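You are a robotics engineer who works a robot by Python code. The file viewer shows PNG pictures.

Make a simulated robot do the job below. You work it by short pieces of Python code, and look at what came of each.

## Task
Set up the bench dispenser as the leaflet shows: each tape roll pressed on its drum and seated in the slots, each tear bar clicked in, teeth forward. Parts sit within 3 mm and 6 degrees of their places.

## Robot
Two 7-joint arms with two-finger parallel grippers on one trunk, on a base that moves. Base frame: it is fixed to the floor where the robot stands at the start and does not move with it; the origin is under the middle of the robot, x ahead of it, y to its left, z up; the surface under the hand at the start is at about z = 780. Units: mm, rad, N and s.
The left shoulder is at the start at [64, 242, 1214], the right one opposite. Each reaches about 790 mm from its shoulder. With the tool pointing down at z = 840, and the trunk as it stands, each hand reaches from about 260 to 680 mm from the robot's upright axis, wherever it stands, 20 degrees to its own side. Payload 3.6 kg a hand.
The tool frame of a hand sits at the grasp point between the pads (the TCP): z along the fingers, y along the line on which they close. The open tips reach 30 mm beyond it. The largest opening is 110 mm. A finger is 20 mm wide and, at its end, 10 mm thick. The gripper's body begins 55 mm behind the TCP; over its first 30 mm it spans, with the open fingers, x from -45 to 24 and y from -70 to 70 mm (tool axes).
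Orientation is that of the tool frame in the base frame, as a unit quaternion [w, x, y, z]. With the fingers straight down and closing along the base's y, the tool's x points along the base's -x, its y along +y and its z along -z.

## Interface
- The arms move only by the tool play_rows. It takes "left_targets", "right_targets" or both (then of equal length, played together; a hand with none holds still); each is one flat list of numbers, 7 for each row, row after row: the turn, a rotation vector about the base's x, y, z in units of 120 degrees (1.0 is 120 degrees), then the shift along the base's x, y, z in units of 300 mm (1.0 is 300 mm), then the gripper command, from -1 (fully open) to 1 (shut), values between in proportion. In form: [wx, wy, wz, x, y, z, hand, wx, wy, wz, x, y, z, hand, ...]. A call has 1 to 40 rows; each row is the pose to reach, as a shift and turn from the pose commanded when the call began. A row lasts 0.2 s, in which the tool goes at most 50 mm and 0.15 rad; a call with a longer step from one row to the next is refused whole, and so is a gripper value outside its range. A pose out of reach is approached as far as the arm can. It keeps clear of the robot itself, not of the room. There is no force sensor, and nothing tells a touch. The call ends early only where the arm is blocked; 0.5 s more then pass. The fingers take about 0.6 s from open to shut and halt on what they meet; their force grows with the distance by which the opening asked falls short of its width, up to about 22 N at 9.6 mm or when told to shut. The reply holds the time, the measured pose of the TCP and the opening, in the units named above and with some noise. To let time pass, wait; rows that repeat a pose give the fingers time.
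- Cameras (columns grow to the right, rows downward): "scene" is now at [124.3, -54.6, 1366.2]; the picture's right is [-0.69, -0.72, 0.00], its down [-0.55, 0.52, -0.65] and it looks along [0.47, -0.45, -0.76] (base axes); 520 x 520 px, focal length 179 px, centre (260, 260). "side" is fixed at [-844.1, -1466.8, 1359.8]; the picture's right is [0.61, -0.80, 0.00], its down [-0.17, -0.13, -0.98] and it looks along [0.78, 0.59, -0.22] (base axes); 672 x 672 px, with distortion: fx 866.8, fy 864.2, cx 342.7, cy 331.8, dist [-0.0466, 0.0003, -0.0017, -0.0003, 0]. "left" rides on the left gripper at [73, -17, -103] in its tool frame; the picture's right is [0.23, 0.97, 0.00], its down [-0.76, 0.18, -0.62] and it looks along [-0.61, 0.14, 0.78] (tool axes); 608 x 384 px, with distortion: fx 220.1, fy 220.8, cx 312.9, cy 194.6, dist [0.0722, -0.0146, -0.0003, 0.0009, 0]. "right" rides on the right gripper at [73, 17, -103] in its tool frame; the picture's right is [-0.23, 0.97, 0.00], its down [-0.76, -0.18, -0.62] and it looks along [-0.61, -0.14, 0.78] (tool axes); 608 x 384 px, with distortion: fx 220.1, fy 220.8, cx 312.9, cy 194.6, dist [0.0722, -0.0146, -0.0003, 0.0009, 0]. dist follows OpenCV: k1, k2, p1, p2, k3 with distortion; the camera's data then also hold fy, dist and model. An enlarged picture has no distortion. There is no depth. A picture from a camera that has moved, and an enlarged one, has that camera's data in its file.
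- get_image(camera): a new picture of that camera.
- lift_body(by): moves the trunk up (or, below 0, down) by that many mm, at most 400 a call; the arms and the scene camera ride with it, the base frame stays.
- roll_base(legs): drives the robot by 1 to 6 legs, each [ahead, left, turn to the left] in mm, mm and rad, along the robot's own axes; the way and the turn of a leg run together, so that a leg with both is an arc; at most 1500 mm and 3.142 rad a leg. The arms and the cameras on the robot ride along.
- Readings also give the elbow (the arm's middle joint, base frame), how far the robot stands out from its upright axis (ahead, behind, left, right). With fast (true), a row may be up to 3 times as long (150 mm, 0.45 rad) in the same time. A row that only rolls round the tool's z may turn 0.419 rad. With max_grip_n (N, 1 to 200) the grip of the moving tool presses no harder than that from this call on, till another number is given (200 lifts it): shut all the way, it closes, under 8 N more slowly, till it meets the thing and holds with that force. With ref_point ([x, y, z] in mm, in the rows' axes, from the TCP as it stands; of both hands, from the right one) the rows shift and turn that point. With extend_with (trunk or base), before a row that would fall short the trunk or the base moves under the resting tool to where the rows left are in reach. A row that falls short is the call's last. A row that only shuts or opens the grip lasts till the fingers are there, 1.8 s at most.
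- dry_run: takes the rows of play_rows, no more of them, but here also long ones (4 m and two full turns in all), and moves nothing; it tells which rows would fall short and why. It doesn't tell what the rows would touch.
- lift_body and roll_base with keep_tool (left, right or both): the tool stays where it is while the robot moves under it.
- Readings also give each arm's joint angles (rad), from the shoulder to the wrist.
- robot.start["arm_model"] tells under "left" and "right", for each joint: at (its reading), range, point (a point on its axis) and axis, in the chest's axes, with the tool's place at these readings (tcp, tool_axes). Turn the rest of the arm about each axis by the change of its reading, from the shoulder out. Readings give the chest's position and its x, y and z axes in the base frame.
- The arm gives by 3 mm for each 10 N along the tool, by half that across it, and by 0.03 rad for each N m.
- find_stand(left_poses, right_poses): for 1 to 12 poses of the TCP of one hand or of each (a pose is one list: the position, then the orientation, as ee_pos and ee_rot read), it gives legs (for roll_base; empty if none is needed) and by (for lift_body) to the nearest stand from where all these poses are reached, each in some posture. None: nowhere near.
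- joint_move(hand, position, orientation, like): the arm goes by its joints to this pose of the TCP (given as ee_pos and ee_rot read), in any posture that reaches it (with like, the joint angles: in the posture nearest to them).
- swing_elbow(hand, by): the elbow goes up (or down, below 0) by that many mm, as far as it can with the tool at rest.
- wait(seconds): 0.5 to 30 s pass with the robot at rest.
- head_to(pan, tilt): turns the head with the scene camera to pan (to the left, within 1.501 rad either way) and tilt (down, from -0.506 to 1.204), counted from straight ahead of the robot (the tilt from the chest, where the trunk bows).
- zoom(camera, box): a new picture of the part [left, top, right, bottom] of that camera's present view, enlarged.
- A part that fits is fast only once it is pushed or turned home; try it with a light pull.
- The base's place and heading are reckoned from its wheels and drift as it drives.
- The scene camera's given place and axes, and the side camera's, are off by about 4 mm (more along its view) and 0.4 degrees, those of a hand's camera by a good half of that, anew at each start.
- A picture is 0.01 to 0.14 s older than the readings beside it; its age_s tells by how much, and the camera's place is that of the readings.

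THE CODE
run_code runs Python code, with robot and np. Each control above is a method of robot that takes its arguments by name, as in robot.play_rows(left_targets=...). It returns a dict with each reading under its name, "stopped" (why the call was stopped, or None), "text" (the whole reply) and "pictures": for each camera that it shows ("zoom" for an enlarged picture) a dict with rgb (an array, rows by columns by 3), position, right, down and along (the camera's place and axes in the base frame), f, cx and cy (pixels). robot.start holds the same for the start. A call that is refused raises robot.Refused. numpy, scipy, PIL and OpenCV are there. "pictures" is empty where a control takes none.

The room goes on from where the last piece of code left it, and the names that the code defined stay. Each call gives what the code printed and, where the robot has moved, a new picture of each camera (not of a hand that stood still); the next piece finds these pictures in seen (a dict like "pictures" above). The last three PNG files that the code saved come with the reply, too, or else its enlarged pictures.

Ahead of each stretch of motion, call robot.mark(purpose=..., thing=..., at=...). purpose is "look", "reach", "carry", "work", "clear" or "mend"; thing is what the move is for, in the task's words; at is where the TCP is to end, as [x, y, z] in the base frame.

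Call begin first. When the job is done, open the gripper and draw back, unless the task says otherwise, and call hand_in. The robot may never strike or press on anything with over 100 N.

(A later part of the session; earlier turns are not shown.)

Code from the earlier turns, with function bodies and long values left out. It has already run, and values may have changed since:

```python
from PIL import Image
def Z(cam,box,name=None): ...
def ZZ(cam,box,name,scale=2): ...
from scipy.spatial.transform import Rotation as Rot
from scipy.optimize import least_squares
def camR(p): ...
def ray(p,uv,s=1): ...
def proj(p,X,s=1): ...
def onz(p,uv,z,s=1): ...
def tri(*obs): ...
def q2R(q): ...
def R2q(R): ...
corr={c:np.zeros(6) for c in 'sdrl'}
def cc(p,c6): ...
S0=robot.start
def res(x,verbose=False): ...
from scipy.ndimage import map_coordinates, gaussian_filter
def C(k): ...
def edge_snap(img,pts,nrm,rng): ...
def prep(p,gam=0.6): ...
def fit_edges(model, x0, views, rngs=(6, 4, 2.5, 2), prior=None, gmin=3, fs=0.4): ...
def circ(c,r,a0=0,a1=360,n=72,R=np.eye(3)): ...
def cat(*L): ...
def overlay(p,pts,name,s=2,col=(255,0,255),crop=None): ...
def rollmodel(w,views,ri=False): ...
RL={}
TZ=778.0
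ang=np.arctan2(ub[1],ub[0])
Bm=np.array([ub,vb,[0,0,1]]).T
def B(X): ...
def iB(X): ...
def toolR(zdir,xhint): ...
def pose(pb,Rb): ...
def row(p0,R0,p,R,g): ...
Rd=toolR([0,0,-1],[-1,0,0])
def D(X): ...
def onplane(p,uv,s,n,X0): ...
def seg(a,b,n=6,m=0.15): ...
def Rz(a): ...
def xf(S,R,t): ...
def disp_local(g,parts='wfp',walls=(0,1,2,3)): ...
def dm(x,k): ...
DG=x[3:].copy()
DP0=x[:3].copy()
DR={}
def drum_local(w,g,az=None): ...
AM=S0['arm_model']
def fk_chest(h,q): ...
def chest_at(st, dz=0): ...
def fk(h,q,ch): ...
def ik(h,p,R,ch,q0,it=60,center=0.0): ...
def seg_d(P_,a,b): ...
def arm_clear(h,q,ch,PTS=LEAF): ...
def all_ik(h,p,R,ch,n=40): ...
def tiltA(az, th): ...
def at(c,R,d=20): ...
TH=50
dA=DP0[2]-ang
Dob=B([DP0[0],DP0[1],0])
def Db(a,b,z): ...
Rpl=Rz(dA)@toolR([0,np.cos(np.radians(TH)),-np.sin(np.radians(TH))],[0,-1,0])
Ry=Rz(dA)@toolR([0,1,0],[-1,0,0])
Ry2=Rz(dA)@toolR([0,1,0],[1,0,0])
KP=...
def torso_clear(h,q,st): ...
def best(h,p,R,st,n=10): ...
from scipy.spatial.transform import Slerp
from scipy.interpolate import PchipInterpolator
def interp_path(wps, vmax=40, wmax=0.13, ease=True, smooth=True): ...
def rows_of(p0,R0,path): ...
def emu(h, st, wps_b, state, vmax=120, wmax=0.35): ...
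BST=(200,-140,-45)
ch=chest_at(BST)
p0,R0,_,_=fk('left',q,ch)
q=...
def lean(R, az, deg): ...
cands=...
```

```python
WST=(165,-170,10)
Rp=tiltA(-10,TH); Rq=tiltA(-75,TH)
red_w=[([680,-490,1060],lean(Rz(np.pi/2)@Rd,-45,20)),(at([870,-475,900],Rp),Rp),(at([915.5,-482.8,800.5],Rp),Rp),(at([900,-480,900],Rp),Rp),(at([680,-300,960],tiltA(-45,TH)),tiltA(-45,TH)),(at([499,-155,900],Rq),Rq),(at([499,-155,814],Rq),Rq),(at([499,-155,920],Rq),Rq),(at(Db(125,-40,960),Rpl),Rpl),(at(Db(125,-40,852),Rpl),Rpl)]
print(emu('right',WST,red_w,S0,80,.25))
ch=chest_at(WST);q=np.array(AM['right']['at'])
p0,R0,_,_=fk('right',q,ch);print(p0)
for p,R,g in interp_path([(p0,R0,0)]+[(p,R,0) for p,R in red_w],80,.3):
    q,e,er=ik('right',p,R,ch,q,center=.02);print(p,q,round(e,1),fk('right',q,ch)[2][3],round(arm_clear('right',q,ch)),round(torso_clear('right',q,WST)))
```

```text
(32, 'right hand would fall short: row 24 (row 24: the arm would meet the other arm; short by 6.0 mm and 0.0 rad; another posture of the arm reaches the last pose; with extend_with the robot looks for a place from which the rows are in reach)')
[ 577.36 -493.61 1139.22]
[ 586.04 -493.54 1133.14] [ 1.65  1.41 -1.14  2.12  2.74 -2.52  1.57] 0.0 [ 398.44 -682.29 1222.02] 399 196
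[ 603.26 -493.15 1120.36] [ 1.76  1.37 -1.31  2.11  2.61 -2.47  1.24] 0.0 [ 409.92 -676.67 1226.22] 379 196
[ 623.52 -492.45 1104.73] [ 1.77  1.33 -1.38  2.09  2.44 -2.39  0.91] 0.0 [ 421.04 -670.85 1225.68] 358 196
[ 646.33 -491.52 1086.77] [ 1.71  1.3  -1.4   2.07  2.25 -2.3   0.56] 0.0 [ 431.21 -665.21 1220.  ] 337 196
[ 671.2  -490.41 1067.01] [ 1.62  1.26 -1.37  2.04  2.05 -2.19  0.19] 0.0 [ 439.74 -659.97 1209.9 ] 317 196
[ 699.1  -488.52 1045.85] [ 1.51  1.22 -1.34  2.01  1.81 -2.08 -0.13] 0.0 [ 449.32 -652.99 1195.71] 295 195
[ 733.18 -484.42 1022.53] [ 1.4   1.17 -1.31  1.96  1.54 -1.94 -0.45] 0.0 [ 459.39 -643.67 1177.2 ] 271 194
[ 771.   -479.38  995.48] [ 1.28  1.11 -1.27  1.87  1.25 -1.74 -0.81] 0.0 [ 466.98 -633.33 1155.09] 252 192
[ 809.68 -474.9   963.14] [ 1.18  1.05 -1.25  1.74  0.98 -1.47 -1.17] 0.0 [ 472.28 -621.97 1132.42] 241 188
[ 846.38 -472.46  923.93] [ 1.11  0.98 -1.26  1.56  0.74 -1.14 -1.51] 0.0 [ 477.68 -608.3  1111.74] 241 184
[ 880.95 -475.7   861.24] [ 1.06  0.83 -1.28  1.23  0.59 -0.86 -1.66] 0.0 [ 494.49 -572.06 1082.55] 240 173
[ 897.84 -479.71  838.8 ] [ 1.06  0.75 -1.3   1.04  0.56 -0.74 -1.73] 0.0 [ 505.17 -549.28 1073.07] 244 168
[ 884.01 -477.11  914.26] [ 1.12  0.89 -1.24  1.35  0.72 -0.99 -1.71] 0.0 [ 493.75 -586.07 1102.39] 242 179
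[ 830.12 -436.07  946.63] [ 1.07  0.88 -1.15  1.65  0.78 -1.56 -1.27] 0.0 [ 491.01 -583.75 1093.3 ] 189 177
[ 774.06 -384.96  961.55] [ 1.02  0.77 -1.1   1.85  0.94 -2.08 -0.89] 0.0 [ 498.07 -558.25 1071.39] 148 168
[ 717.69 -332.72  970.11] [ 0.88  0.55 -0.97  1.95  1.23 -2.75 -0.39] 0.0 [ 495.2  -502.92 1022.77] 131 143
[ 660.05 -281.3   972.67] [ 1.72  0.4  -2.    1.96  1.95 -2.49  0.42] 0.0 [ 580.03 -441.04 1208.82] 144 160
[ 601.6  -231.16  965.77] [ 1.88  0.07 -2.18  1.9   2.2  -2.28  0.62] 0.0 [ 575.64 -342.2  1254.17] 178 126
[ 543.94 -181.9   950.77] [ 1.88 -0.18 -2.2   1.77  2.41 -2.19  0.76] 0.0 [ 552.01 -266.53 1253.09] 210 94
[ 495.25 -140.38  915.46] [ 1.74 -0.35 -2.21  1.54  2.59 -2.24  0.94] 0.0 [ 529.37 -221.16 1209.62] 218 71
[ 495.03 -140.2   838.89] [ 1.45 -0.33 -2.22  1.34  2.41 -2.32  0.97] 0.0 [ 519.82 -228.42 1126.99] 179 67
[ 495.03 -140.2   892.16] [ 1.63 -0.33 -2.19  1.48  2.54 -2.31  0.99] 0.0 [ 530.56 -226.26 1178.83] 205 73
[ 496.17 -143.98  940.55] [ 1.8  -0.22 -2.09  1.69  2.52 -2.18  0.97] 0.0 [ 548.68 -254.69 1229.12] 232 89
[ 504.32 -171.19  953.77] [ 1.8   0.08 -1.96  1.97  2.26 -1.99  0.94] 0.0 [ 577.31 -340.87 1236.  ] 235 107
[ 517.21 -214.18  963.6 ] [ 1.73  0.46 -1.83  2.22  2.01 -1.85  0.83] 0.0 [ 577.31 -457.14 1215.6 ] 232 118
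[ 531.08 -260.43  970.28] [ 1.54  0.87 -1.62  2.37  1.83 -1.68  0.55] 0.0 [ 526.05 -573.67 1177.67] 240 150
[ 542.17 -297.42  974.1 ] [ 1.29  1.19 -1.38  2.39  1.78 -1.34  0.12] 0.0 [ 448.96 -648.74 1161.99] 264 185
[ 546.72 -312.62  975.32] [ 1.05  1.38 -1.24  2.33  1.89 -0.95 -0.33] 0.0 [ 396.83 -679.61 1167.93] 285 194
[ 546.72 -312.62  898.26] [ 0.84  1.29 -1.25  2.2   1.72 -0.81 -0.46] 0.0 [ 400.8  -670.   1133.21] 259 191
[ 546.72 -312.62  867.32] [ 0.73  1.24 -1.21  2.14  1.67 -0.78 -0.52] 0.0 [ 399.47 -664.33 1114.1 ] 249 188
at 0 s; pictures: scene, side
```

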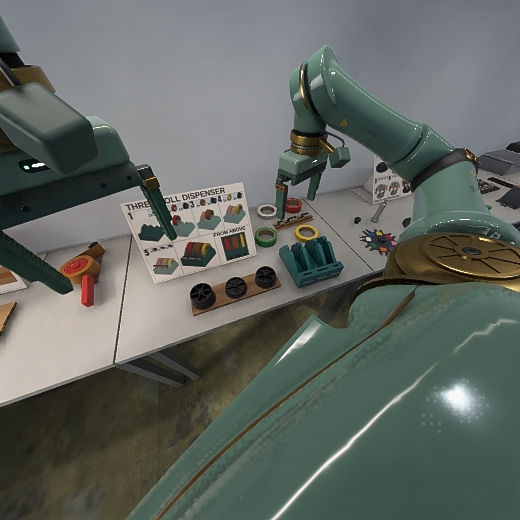

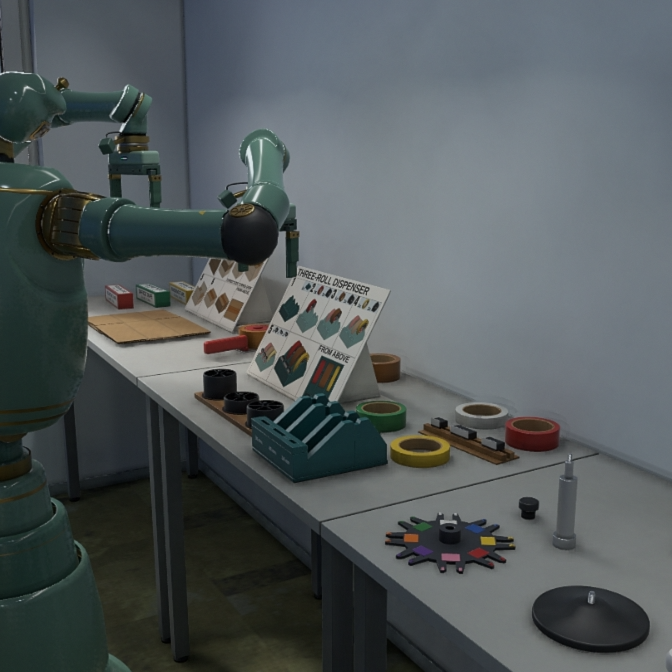

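```python
ST=dict(S0)
def upd(r,show=True):
    global ST
    ST={**ST,**{k:v for k,v in r.items() if k not in('pictures',)}}
    if show: print(r['text'])
    return r
def leg_to(st):
    x,y,hd=ST['robot x, y, heading']; tp=W2O(iB([st[0],st[1],0])); th=np.radians(st[2])+ang+REG[2]-hd
    d=(Rz(-hd)@(tp-[x,y,0]))[:2]
    Vm=np.array([[np.sin(th),-(1-np.cos(th))],[1-np.cos(th),np.sin(th)]])/th if abs(th)>1e-4 else np.eye(2)
    a=np.linalg.solve(Vm,d); return [float(a[0]),float(a[1]),float(th)]
REG=np.zeros(4)  # room (as measured at the start) -> odometry frame: dx,dy,dyaw,dz about the bench's middle
PIV=iB([550,-200,0])
def W2O(X): return (np.array(X,float)-PIV)@Rz(REG[2]).T+PIV+[REG[0],REG[1],REG[3]]
def O2W(X): return (np.array(X,float)-PIV-[REG[0],REG[1],REG[3]])@Rz(REG[2])+PIV
def bO(pb): return W2O(iB(pb))
def RbO(Rb): return Rz(REG[2])@Bm@Rb
def Ob(X): return B(O2W(X))
leg=leg_to(BST);print(leg)
robot.mark(purpose='reach',thing='brown tape roll',at=[float(v) for v in bO([909,64,838])])
r=upd(robot.roll_base(legs=[leg]))
x,y,hd=ST['robot x, y, heading'];print(B([x,y,0]),np.degrees(hd-ang))
```

```text
[236.44446152270982, -104.21958876600911, -1.1867912156278235]
time: 3.7
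left_ee_pos: [232.8, -543.2, 1230.6]
left_ee_rot: [0.0, 0.564, 0.826, 0.0]
left_gripper_width: 110.1
left_joint angles: [2.388, 0.141, -1.639, 1.684, 2.85, -1.862, 2.098]
left_elbow: [484.2, -399.8, 1411.7]
right_ee_pos: [-103.2, -677.3, 1138.2]
right_ee_rot: [0.0, 0.563, 0.826, 0.001]
right_gripper_width: 109.9
right_joint angles: [1.403, 1.415, -0.838, 2.128, 2.838, -2.592, 1.798]
right_elbow: [-322.4, -533.5, 1211.7]
trunk travel left (down, up): [-329.0, 434.0]
robot x, y, heading: [134.1, -210.1, -1.196]
stands out: [406.0, 328.0, 312.0, 617.0]
chest position: [149.1, -250.9, 1215.8]
chest axes: [[0.3618, -0.9241, -0.1228], [0.9312, 0.3645, 0.0006], [0.0442, -0.1146, 0.9924]]
head pan, tilt: [-0.763, 0.859]
[ 205.81 -140.6     0.  ] -45.41303291994557
at 4 s; pictures: scene, right, left, side
```

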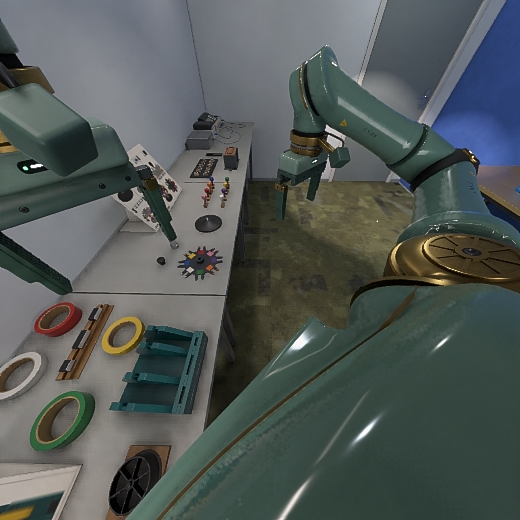

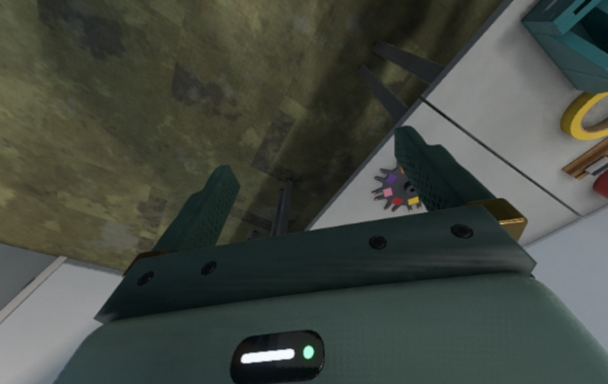

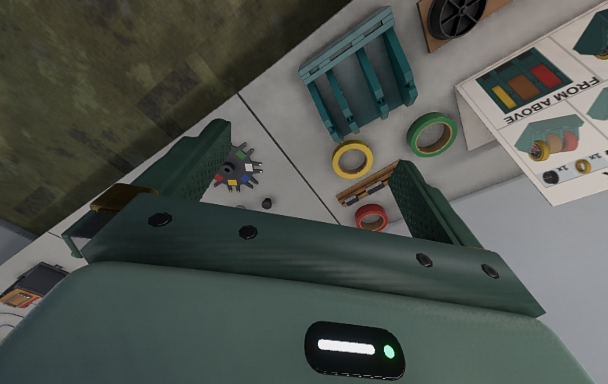

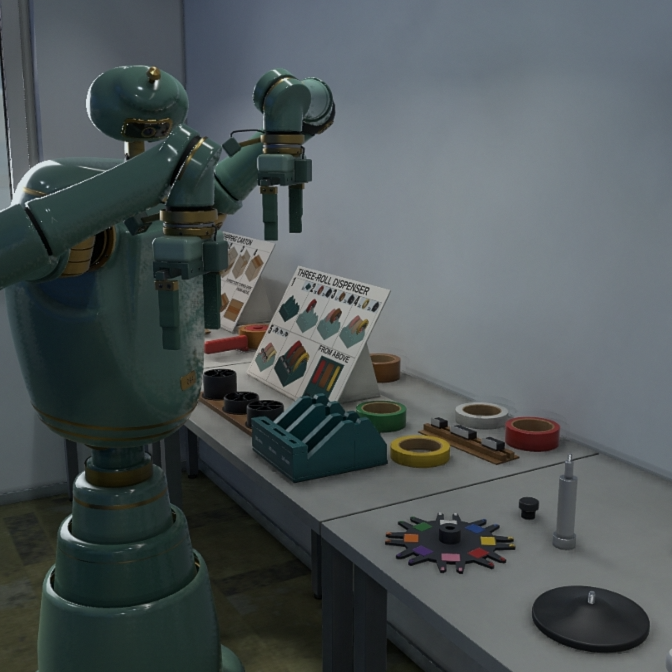

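```python
def look(cam,pts,margin=8,minw=None,name=None,s=2):
    # enlarged, corrected picture of the 3D points pts (odometry frame)
    k={'scene':'s','side':'d','right':'r','left':'l'}[cam]
    p=cc(robot.get_image(camera=cam)['pictures'][cam],corr[k]); H,W=p['rgb'].shape[:2]
    uv=proj(p,pts); lo=uv.min(0)-margin; hi=uv.max(0)+margin; c=(lo+hi)/2
    w=max(hi[0]-lo[0],(hi[1]-lo[1])*W/H,minw or W/6); h=w*H/W
    w=min(w,W);h=min(h,H); c=np.clip(c,[w/2,h/2],[W-w/2,H-h/2])
    r=robot.zoom(camera=cam,box=[float(max(0,c[0]-w/2)),float(max(0,c[1]-h/2)),float(min(W,c[0]+w/2)),float(min(H,c[1]+h/2))])
    raw=r['pictures']['zoom']; z=cc(raw,corr[k]); z['raw']={a:b for a,b in raw.items() if a!='rgb'}; z['cam']=k; z['st']={a:b for a,b in {**ST,**r}.items() if a not in('pictures','arm_model')}
    if name: overlay(z,np.zeros((0,3)),name,s)
    return z
DPW=np.r_[DP0,0.]  # dispenser pose in room frame: x,y,yaw,dz
def dispW(parts='wfp',walls=(0,1,2,3)): return xf(disp_local(DG,parts,walls),Rz(DPW[2]),[DPW[0],DPW[1],TZ+DPW[3]])
def regm(y,S): return xf((S[0]-PIV,S[1]-PIV),Rz(y[2]),PIV+[y[0],y[1],y[3]])
def drumsW(names=('big','mid','small')):
    return cat(*[xf(drum_local({'big':48,'mid':36,'small':24}[n],[36,33.85,41.7,37.3,4.3]),np.eye(3),[*DR[n][:2],789.7]) for n in names])
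S=dispW()
vs=look('scene',W2O(S[0]));vl=look('left',W2O(S[0]))
overlay(vs,W2O(S[0]),'z1.png');overlay(vl,W2O(S[0]),'z2.png')
print(robot.zoom(camera='side',box=[130,190,260,360]).keys())
zz=ZZ('side',[110,190,280,360],'z3.png',1.5)
```

```text
dict_keys(['stopped', 'text', '3.93 times; it has an f, cx and cy of its own', 'pictures'])
at 4 s; pictures: z1.png, z2.png, z3.png
```

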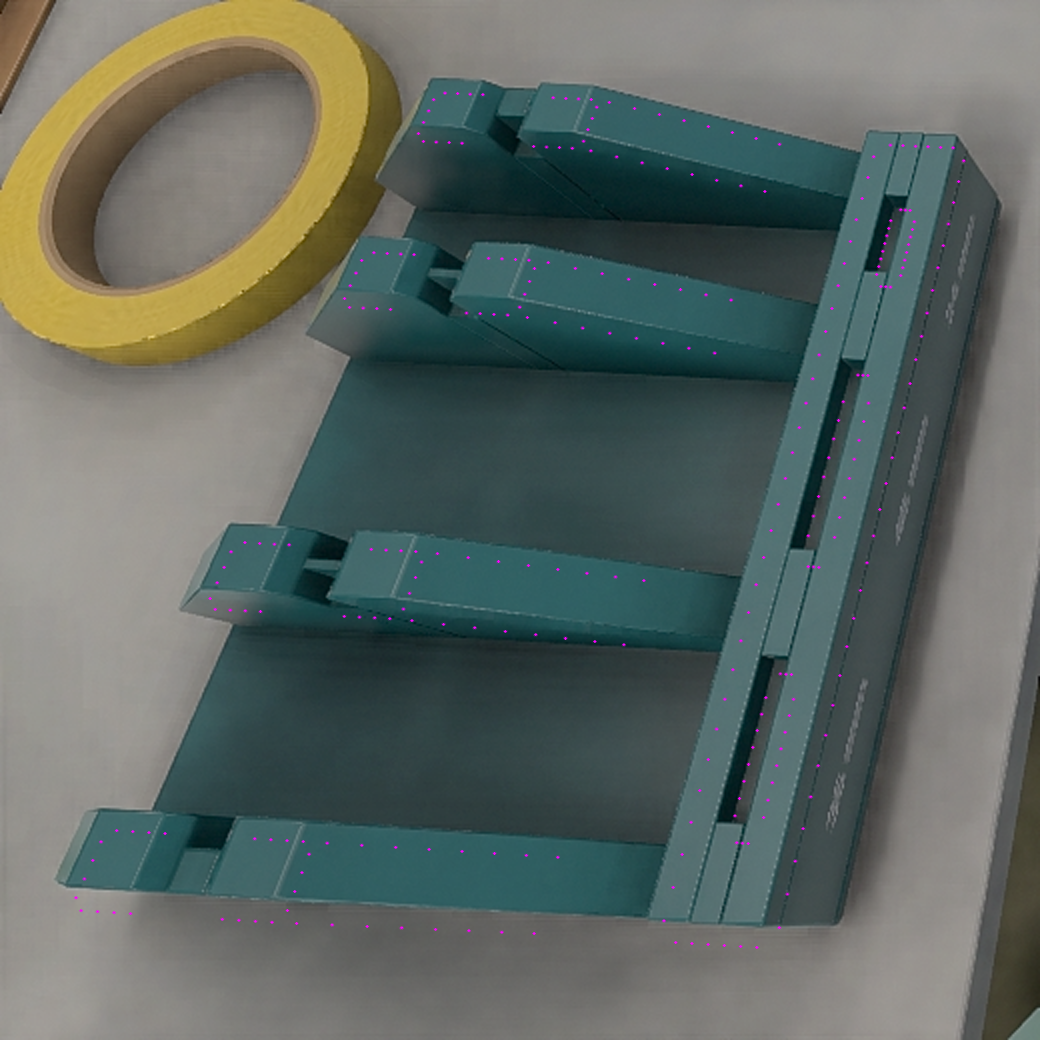

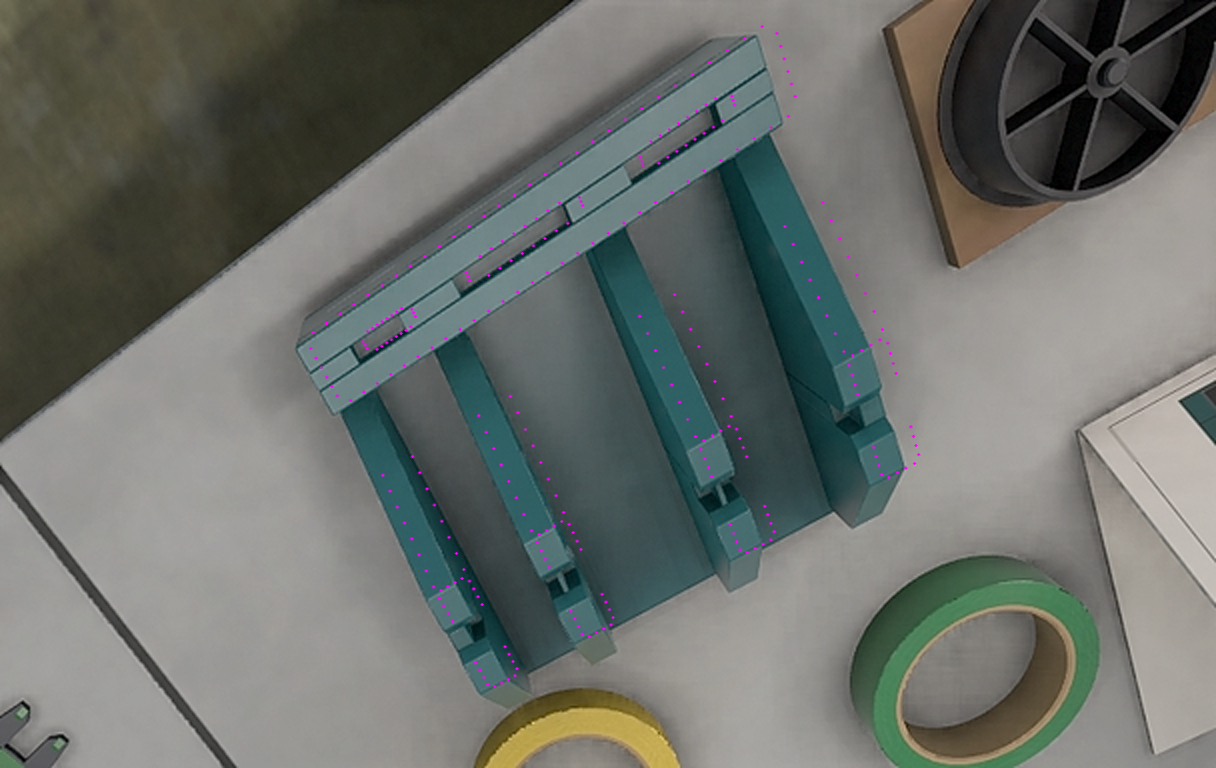

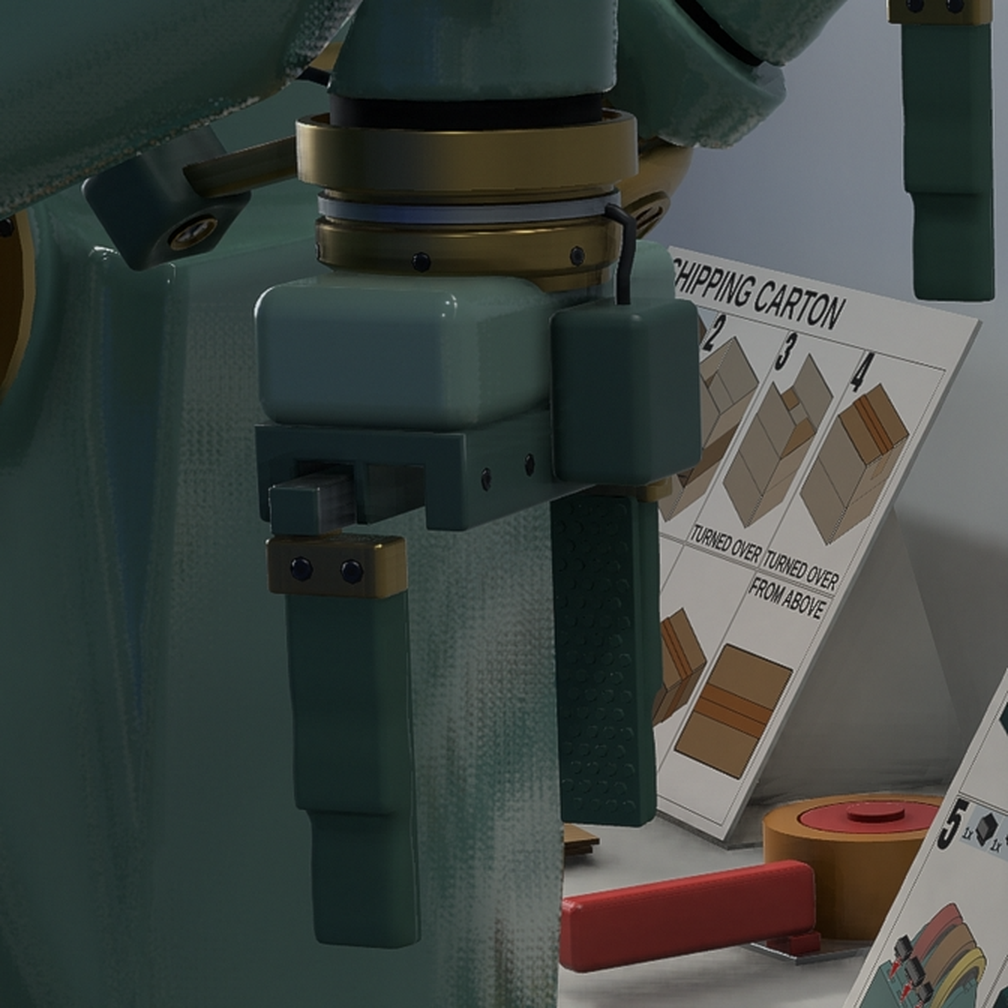

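```python
def coarse(S,views,y0,span=10,step=1.0,f=regm):
    G={k:np.sqrt(sum((np.gradient(prep(p)[...,c])[a])**2 for c in range(3) for a in(0,1))) for k,p in views.items()}
    G={k:gaussian_filter(np.minimum(g,12),1.0) for k,g in G.items()}
    bestv=(-1,None)
    for dx in np.arange(-span,span+.1,step):
        for dy in np.arange(-span,span+.1,step):
            y=np.array(y0,float);y[0]+=dx;y[1]+=dy;A=f(y,S)[0];sc=0
            for k,p in views.items():
                uv=proj(p,A)-.5; sc+=map_coordinates(G[k],[uv[:,1],uv[:,0]],order=1).sum()
            if sc>bestv[0]: bestv=(sc,y)
    return bestv[1]
S=dispW()
for k,v in(('s',vs),('l',vl)):
    y0=coarse(S,{k:v},REG); y,q=fit_edges(lambda y,k:regm(y,S),y0,{k:v},rngs=(4,3,2,2)); print(k,y0,y,np.degrees(y[2]),q)
y0=coarse(S,{'s':vs,'l':vl},REG); y,q=fit_edges(lambda y,k:regm(y,S),y0,{'s':vs,'l':vl},rngs=(4,3,2,2)); print(y,np.degrees(y[2]),q)
REG=y.copy(); VIEWS=[(1,vs),(1,vl)]
print(vs['st'].keys())
```

```text
s [ 2. -5.  0.  0.] [ 1.96 -5.03 -0.    1.29] -0.12050115134091578 (np.float64(0.3035302942533266), np.float64(0.8327272727272728), 275)
l [-1. -5.  0.  0.] [-0.61 -5.42 -0.   -1.75] -0.03860287531882058 (np.float64(0.3253676532392129), np.float64(0.8273381294964028), 278)
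[ 2.52 -6.46 -0.   -2.3 ] -0.05129091534958366 (np.float64(0.4120819662211867), np.float64(0.7196765498652291), 371)
dict_keys(['stopped', 'text', 'time', 'left_ee_pos', 'left_ee_rot', 'left_gripper_width', 'left_joint angles', 'left_elbow', 'right_ee_pos', 'right_ee_rot', 'right_gripper_width', 'right_joint angles', 'right_elbow', 'trunk travel left (down, up)', 'robot x, y, heading', 'stands out', 'chest position', 'chest axes', 'head pan, tilt', '4.75 times; it has an f, cx and cy of its own'])
at 4 s; pictures: none, as the robot has not moved
```

```python
for cam in('scene','left','right'):
    L=[robot.get_image(camera=cam) for i in range(6)]
    print(L[0].keys()); L=[l['pictures'][cam] for l in L]
    pos=np.array([l['position'] for l in L]);R0=camR(L[0]);rv=np.array([Rot.from_matrix(R0.T@camR(l)).as_rotvec() for l in L])
    print(cam,pos.mean(0),pos.std(0),np.degrees(rv.std(0))*1000)
pl=L[0];RT=q2R(ST['right_ee_rot']);print(RT.T@(pl['position']-ST['right_ee_pos']),np.round(RT.T@camR(pl),4).tolist())
pl=S0['pictures']['right'];RT=q2R(S0['right_ee_rot']);print(RT.T@(pl['position']-S0['right_ee_pos']),np.round(RT.T@camR(pl),4).tolist())
pl=vl['raw'];RT=q2R(ST['left_ee_rot']);print(RT.T@(pl['position']-ST['left_ee_pos']),np.round(RT.T@camR(pl),4).tolist())
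pl=S0['pictures']['left'];RT=q2R(S0['left_ee_rot']);print(RT.T@(pl['position']-S0['left_ee_pos']),np.round(RT.T@camR(pl),4).tolist())
print(ST['left_ee_rot'],ST['left_joint angles'])
```

```text
dict_keys(['stopped', 'text', 'taken', 'pictures'])
scene [ 128.2 -343.9 1366.2] [0. 0. 0.] [0. 0. 0.]
dict_keys(['stopped', 'text', 'taken', 'pictures'])
left [ 189.1 -479.  1332.3] [0. 0. 0.] [0. 0. 0.]
dict_keys(['stopped', 'text', 'taken', 'pictures'])
right [-112.1 -603.3 1242.5] [0. 0. 0.] [0. 0. 0.]
[  72.25   18.94 -104.19] [[-0.2283, -0.7615, -0.6066], [0.9736, -0.1789, -0.1418], [-0.0006, -0.6229, 0.7823]]
[  73.8    15.9  -102.35] [[-0.2267, -0.7613, -0.6074], [0.974, -0.1768, -0.142], [0.0007, -0.6238, 0.7816]]
[  75.7   -17.33 -101.7 ] [[0.2264, -0.7614, -0.6074], [0.974, 0.1766, 0.1416], [-0.0005, -0.6237, 0.7816]]
[  74.5  -16.9 -102.9] [[0.2248, -0.7613, -0.6082], [0.9744, 0.1752, 0.1408], [-0.0007, -0.6243, 0.7812]]
[0.0, 0.564, 0.826, 0.0] [2.388, 0.141, -1.639, 1.684, 2.85, -1.862, 2.098]
at 4 s; pictures: none, as the robot has not moved
```

```python
def mount(k):
    s=1 if k=='r' else -1; pos=np.array([73.4,17.1*s,-103.]); al=np.array([-.6073,-.1417*s,.7817]); al/=np.linalg.norm(al)
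    ri=np.array([-.2270*s,.9739,0]); ri-=al*(ri@al); ri/=np.linalg.norm(ri); return pos,np.array([ri,np.cross(al,ri),al]).T
def toolview(z,k=None,c6=None):
    k=k or z['cam']; pos,R=mount(k); q={a:b for a,b in z.items() if a not in('raw','st')}; q['position']=pos; q['right'],q['down'],q['along']=R.T
    return cc(q,corr[k] if c6 is None else c6)
def fingers(w=110):
    L=[]
    for s in(-1,1):
        y=s*w/2; L+=[seg([10,y,-40],[10,y,29],20,.02),seg([-10,y,-30],[-10,y,29],20,.02),seg([-10,y,30],[10,y,30],8,.1)]
    return cat(*L)
FV={}
for k,cam,boxes in(('l','left',[[140,105,260,200],[360,145,500,250]]),('r','right',[[150,155,270,255],[370,115,490,215]])):
    for i,b in enumerate(boxes):
        FV[k+str(i)]=Z(cam,b)
for k,nm in(('l','z1.png'),('r','z2.png')):
    ims=[overlay(toolview(FV[k+str(i)],k),fingers()[0],None,2)[:,200:1016] for i in(0,1)]
    Image.fromarray(np.concatenate(ims,1)).save(nm)
```

```text
at 4 s; pictures: z1.png, z2.png
```

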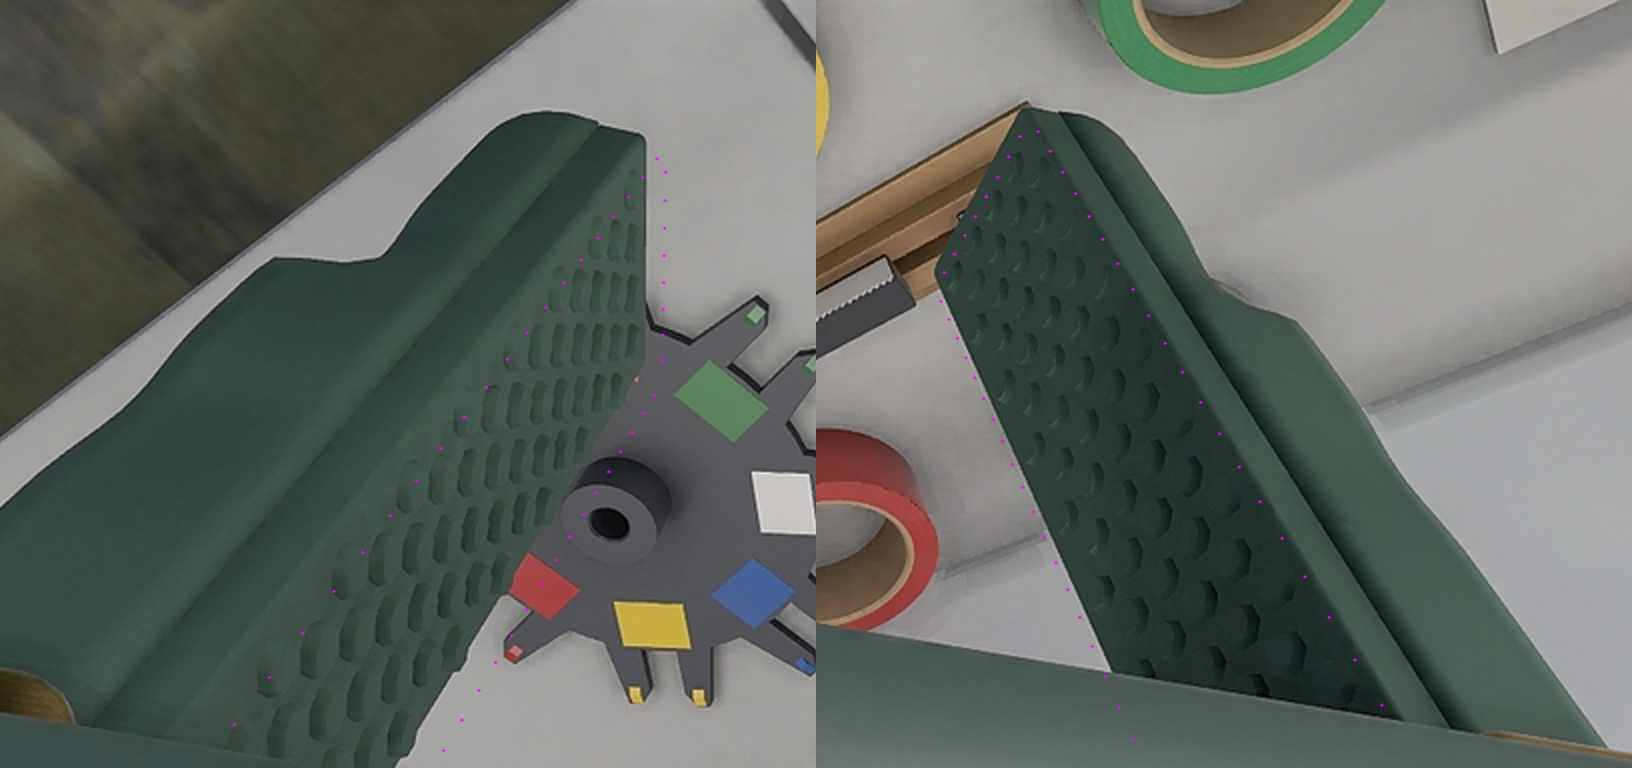

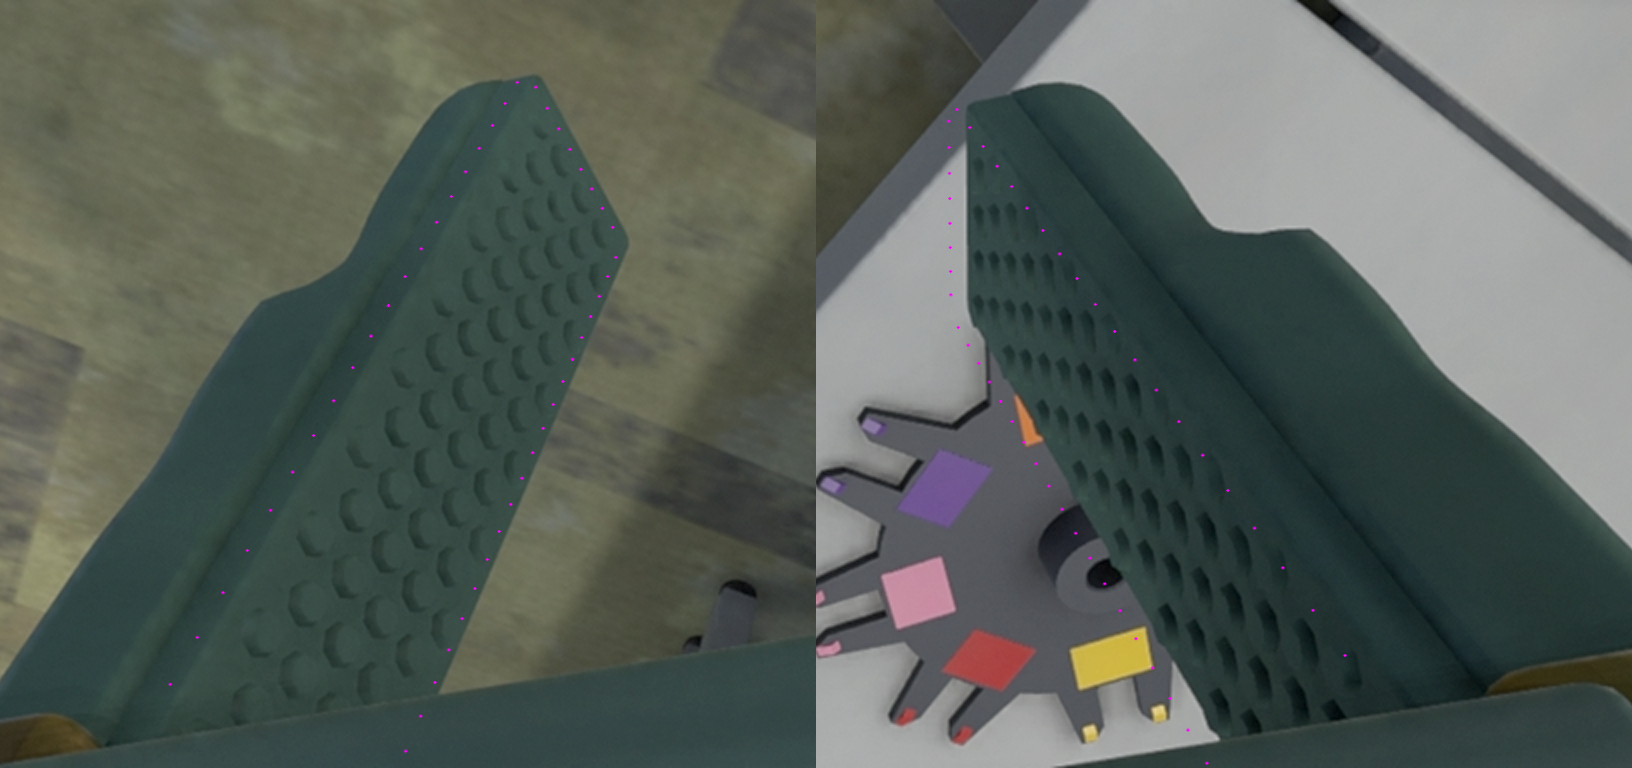

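```python
def line_res(p,a,b,uv):
    A,Bq=proj(p,np.array([a,b],float),2);t=(Bq-A)/np.linalg.norm(Bq-A);return (np.array(uv)-A)@np.array([-t[1],t[0]])
man={'l':[(0,'tip',[(646,160),(645,250),(644,350)]),(0,'far',[(620,405),(520,565),(410,750)]),(1,'tip',[(1010,132),(975,198),(945,252)]),(1,'far',[(950,305),(1030,490),(1105,658)]),(1,'near',[(1200,385),(1395,715)])],
'r':[(0,'tip',[(552,97),(590,166),(620,222)]),(0,'far',[(615,280),(530,476),(445,680)]),(1,'tip',[(967,130),(968,210),(969,290)]),(1,'far',[(990,350),(1100,530),(1205,712)])]}
corr0={k:v.copy() for k,v in corr.items()}
for k in'lr':
    def f(c):
        r=list((c[3:]-corr0[k][3:])/.002)+list(c[:3]/3)
        for i,e,uvs in man[k]:
            p=toolview(FV[k+str(i)],k,c);y=55*(2*i-1)
            a,b={'tip':([-10,y,29.8],[10,y,29.8]),'far':([-9.8,y,-30],[-9.8,y,30]),'near':([9.8,y,-30],[9.8,y,30])}[e]
            r+=[line_res(p,a,b,(u+(200 if i==0 else -616),v))/2 for u,v in uvs]
        return np.array(r)
    s=least_squares(f,corr0[k],x_scale=[1,1,1,.003,.003,.003]);print(k,corr0[k][:3],np.degrees(corr0[k][3:]),'->',s.x[:3],np.degrees(s.x[3:]),f(s.x)[6:]*2); corr[k]=s.x
def recorr(z): return {**z,**{a:b for a,b in cc({**z['raw'],'rgb':None},corr[z['cam']]).items() if a!='rgb'}}
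vl=recorr(vl)
y,q=fit_edges(lambda y,k:regm(y,S),[-.6,-5.4,0,-1.7],{'l':vl},rngs=(8,6,4,3,2,2)); print(y,np.degrees(y[2]),q)
```

```text
l [-3.37  0.85  2.56] [-0.1   0.05 -0.42] -> [-2.56  1.9   3.91] [-0.2   0.03 -0.29] [-0.53 -0.77 -0.93  0.71 -0.95  1.93 -1.13  0.02 -0.24  1.77 -0.08  0.39  2.04 -1.76]
r [ 2.56 -1.13  0.56] [-0.15  0.12  0.13] -> [ 1.39 -0.83  1.27] [-0.12  0.12  0.12] [-0.12  0.29 -0.12  1.3  -1.02 -0.24 -0.49  0.1   0.69 -1.66  1.65 -0.36]
[ 2.06 -7.11 -0.   -1.84] -0.13970833755948092 (np.float64(0.3167816474561093), np.float64(0.8254545454545454), 275)
at 4 s; pictures: none, as the robot has not moved
```

```python
REG=np.array([2.0,-6.2,np.radians(-.13),-0.5])
CMD={}; GRIP={'left':-1.,'right':-1.}
def sync(h): CMD[h]=(np.array(ST[h+'_ee_pos'],float),q2R(ST[h+'_ee_rot']))
sync('left');sync('right')
def g_of(w): return float(np.clip(1-2*w/110.,-1,1))
def plan(h,wps,vmax=42,wmax=.135,**kw):
    p0,R0=CMD[h]; w=[(p0,R0,GRIP[h])]
    for x in wps: w.append((np.array(x[0],float),x[1] if x[1] is not None else w[-1][1],x[2] if len(x)>2 else w[-1][2]))
    return interp_path(w,vmax,wmax,**kw)
def test(h,path): return len(path),robot.dry_run(**{h+'_targets':rows_of(*CMD[h],path)})['text'][:700]
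def play(paths,show=True,**kw):
    n=max(len(p) for p in paths.values()); paths={h:list(p)+[p[-1]]*(n-len(p)) for h,p in paths.items()}
    r=robot.play_rows(**{h+'_targets':rows_of(*CMD[h],p) for h,p in paths.items()},**kw); upd(r,False)
    for h,p in paths.items():
        CMD[h]=(p[-1][0].copy(),p[-1][1].copy());GRIP[h]=p[-1][2]
        e=np.array(ST[h+'_ee_pos'])-CMD[h][0];er=Rot.from_matrix(q2R(ST[h+'_ee_rot'])@CMD[h][1].T).as_rotvec()
        if show: print(h,'rows',n,'t',ST['time'],'at',Ob(ST[h+'_ee_pos']),'err',B(e),'rot err deg',np.degrees(B(er)),'w',ST[h+'_gripper_width'],'elbow',Ob(ST[h+'_elbow']),'q',ST[h+'_joint angles'],'chest z',ST['chest position'][2])
    if r['stopped']: print('STOPPED',r['stopped'],r['text'])
    return r
def chest_b():
    return Ob(ST['chest position']),RbO(np.eye(3)).T@np.array(ST['chest axes']).T
def mk(purpose,thing,p): robot.mark(purpose=purpose,thing=thing,at=[float(v) for v in p])
w=[(bO([620,-280,1145]),RbO(Rz(-.5)@Rd)),(bO([800,-90,1112]),RbO(Rz(-.2)@Rd)),(bO([897,48,1085]),RbO(Rd)),(bO([907,64,975]),RbO(Rd))]
path=plan('left',w);t=test('left',path);print(t)
if 'every row' in t[1]:
    mk('reach','brown tape roll',bO([909,64,838])); r=play({'left':path})
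    print('clear',arm_clear('left',ST['left_joint angles'],chest_b()))
```

```text
(21, 'every row is in reach')
left rows 21 t 9.1 at [905.64  65.76 975.5 ] err [-1.35  1.76  0.5 ] rot err deg [-0.02  0.11  0.04] w 110.1 elbow [ 652.72  195.48 1208.5 ] q [2.004, 1.614, -2.018, 1.401, 2.11, -1.721, 1.107] chest z 1215.7
clear 96.1789029786892
at 9 s; pictures: scene, left, side
```

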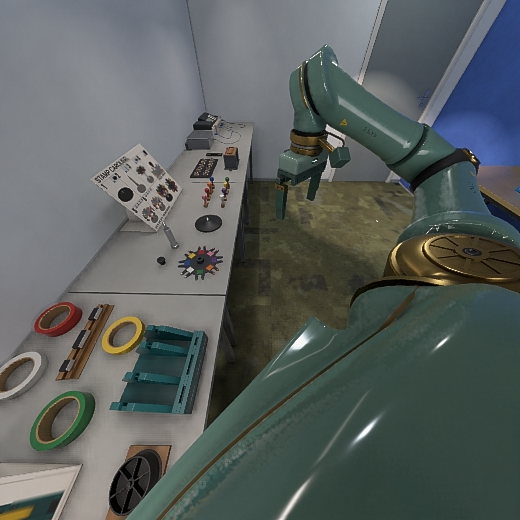

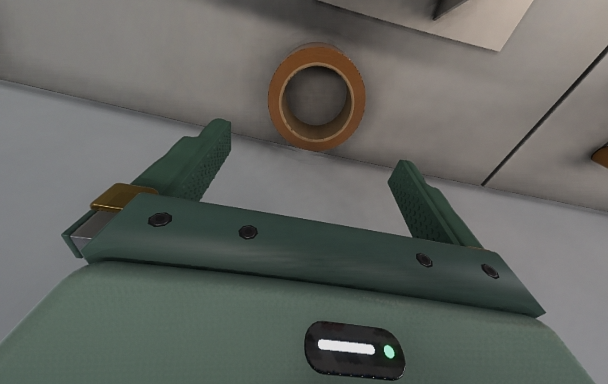

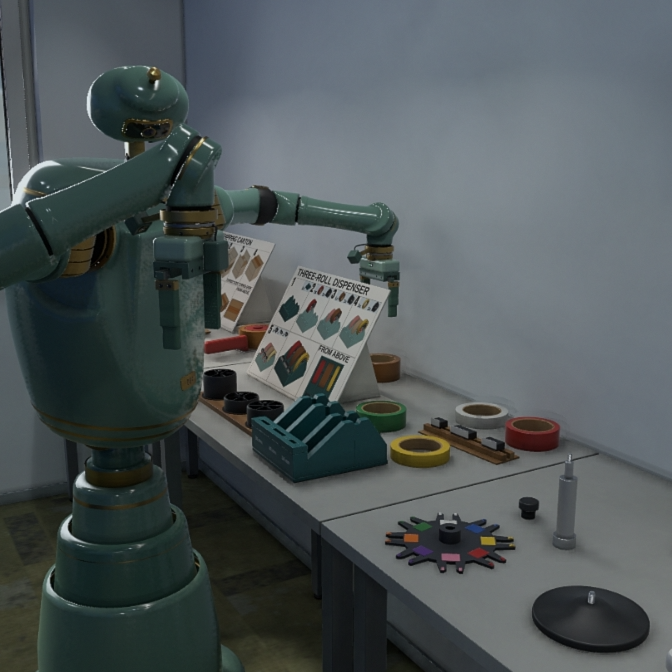

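```python
HK={'l':'left','r':'right'}
def hview(z,pose=None):
    # hand picture placed by the commanded tool position and the measured turn
    h=HK[z['cam']]; p,R=pose if pose else (CMD[h][0],q2R(z['st'][h+'_ee_rot'])); t=toolview(z)
    t['position']=p+R@t['position']; t['right'],t['down'],t['along']=(R@camR(t)).T; return t
c0=W2O(RL['brown'][:3])
zb=look('left',circ(c0,62)[0]); hb=hview(zb)
def m(x,k): return cat(circ(x[:3],x[3]),circ(x[:3],x[4]),circ(x[:3]-[0,0,48],x[4],-ang*0+np.degrees(ang)-60,np.degrees(ang)+60,30))
S1=cat(circ(c0,52.3),circ(c0,38))
y0=coarse(S1,{'l':hb},[0,0,0,0],14,1.5)
x,q=fit_edges(m,[*(c0+[y0[0],y0[1],0]),52.3,38],{'l':hb},rngs=(6,4,2,2),prior=lambda x:np.array([(x[2]-825.5)*3]));print(x,Ob(x[:3]),q)
overlay(hb,m(x,0)[0],'z1.png');xb=x
zs=look('side',np.array([iB([700,64,800]),iB([990,64,1250])]),name='z2.png',s=1.5)
```

```text
[ 867.85 -304.37  825.49   52.93   37.85] [912.79  66.47 825.99] (np.float64(0.23868001926410354), np.float64(0.9133333333333333), 150)
at 9 s; pictures: z1.png, z2.png
```

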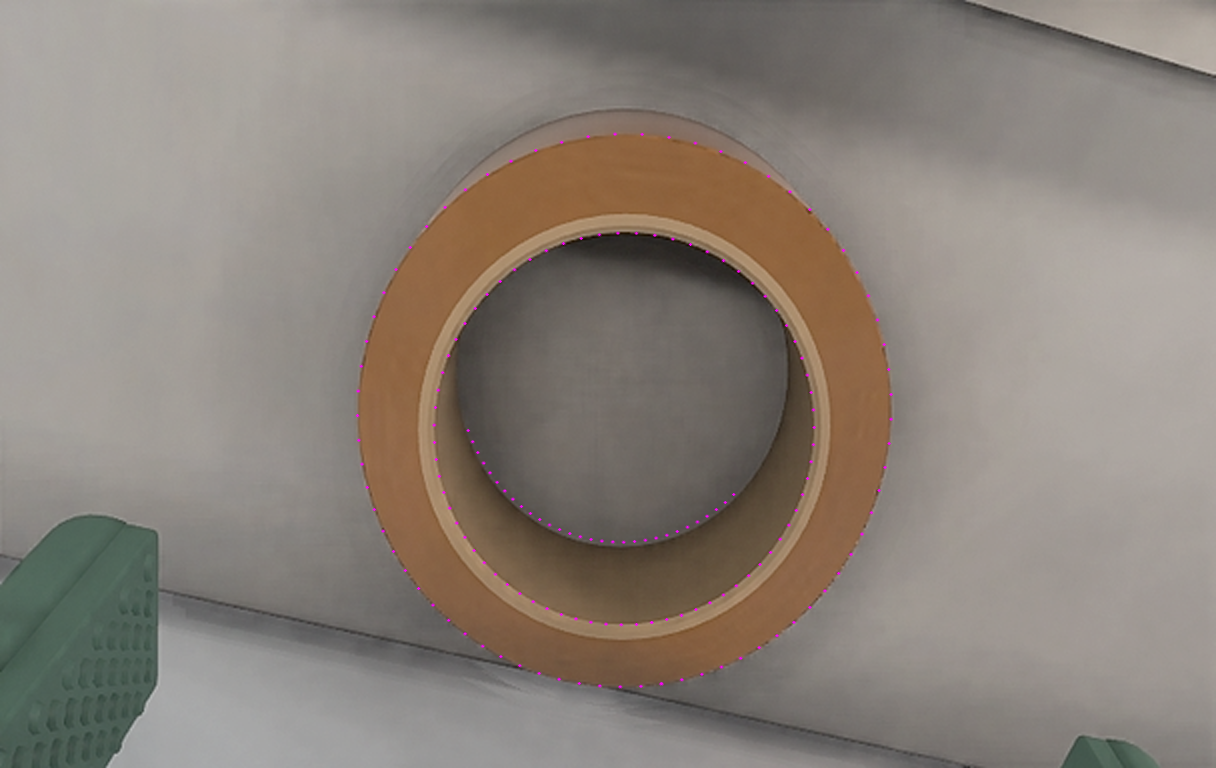

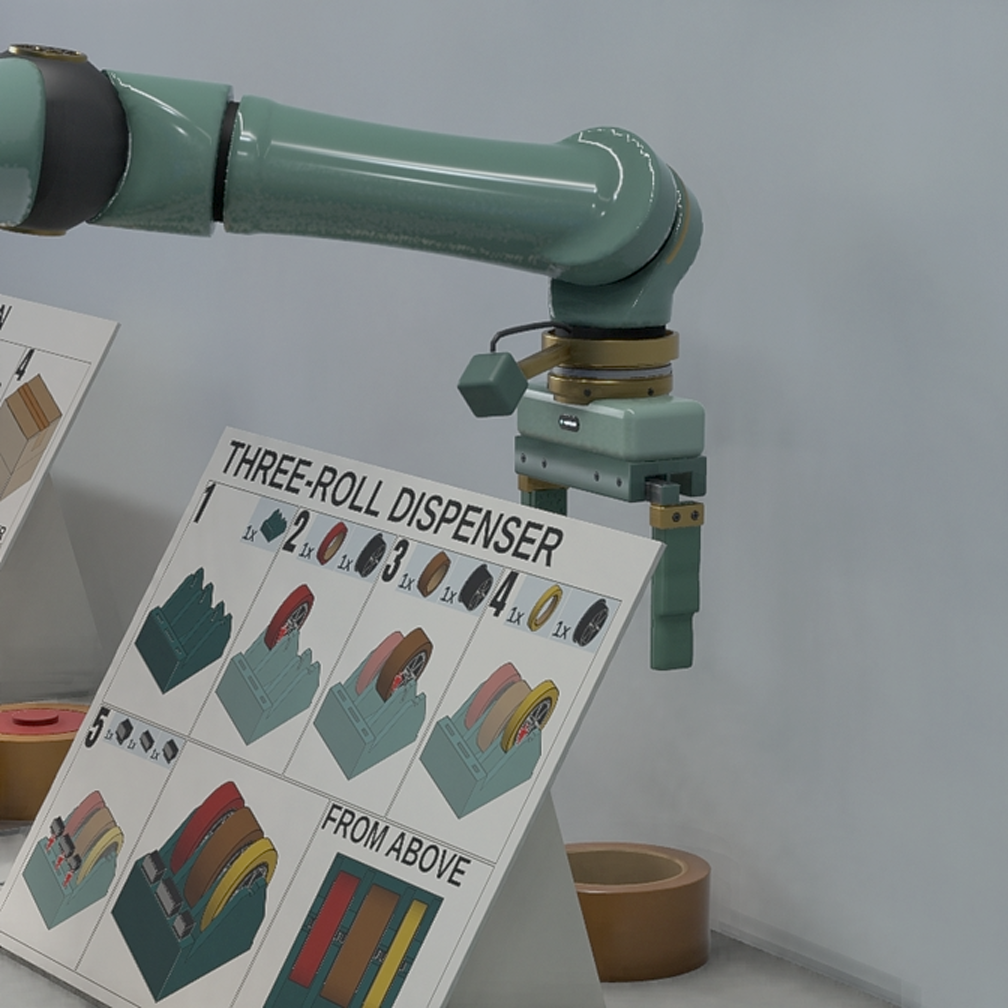

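```python
tp=np.array([xb[0],xb[1],866.])
path=plan('left',[(tp,RbO(Rd))],vmax=35)
r=play({'left':path});print('clear',arm_clear('left',ST['left_joint angles'],chest_b()))
zb=look('left',circ(xb[:3],66)[0]); hb=hview(zb)
def m(x,k): return cat(circ(x[:3],x[3]),circ(x[:3],x[4]))
x,q=fit_edges(m,xb,{'l':hb},rngs=(6,4,2,2),prior=lambda x:np.array([(x[4]-37.85)*30]));print(x,Ob(x[:3]),q,'in tool',CMD['left'][1].T@(x[:3]-CMD['left'][0]))
overlay(hb,np.r_[m(x,0)[0],circ(x[:3]-[0,0,48],x[4])[0],xf(fingers(),CMD['left'][1],CMD['left'][0])[0]],'z1.png');xb2=x
zs=look('side',np.array([iB([700,64,800]),iB([990,64,1200])]),name='z2.png',s=1.5)
```

```text
left rows 5 t 10.5 at [912.52  68.5  865.2 ] err [-0.27  2.03 -1.3 ] rot err deg [-0.05  0.22  0.04] w 110.1 elbow [ 682.31  161.06 1197.9 ] q [1.712, 1.454, -2.171, 1.222, 2.131, -1.211, 0.829] chest z 1215.7
clear 37.607558239002685
[ 867.6  -303.96  826.42   52.91   37.85] [912.4   66.75 826.92] (np.float64(0.2626190264965427), np.float64(0.965034965034965), 143) in tool [ 0.39  0.28 39.58]
at 11 s; pictures: scene, left, side, z1.png, z2.png
```

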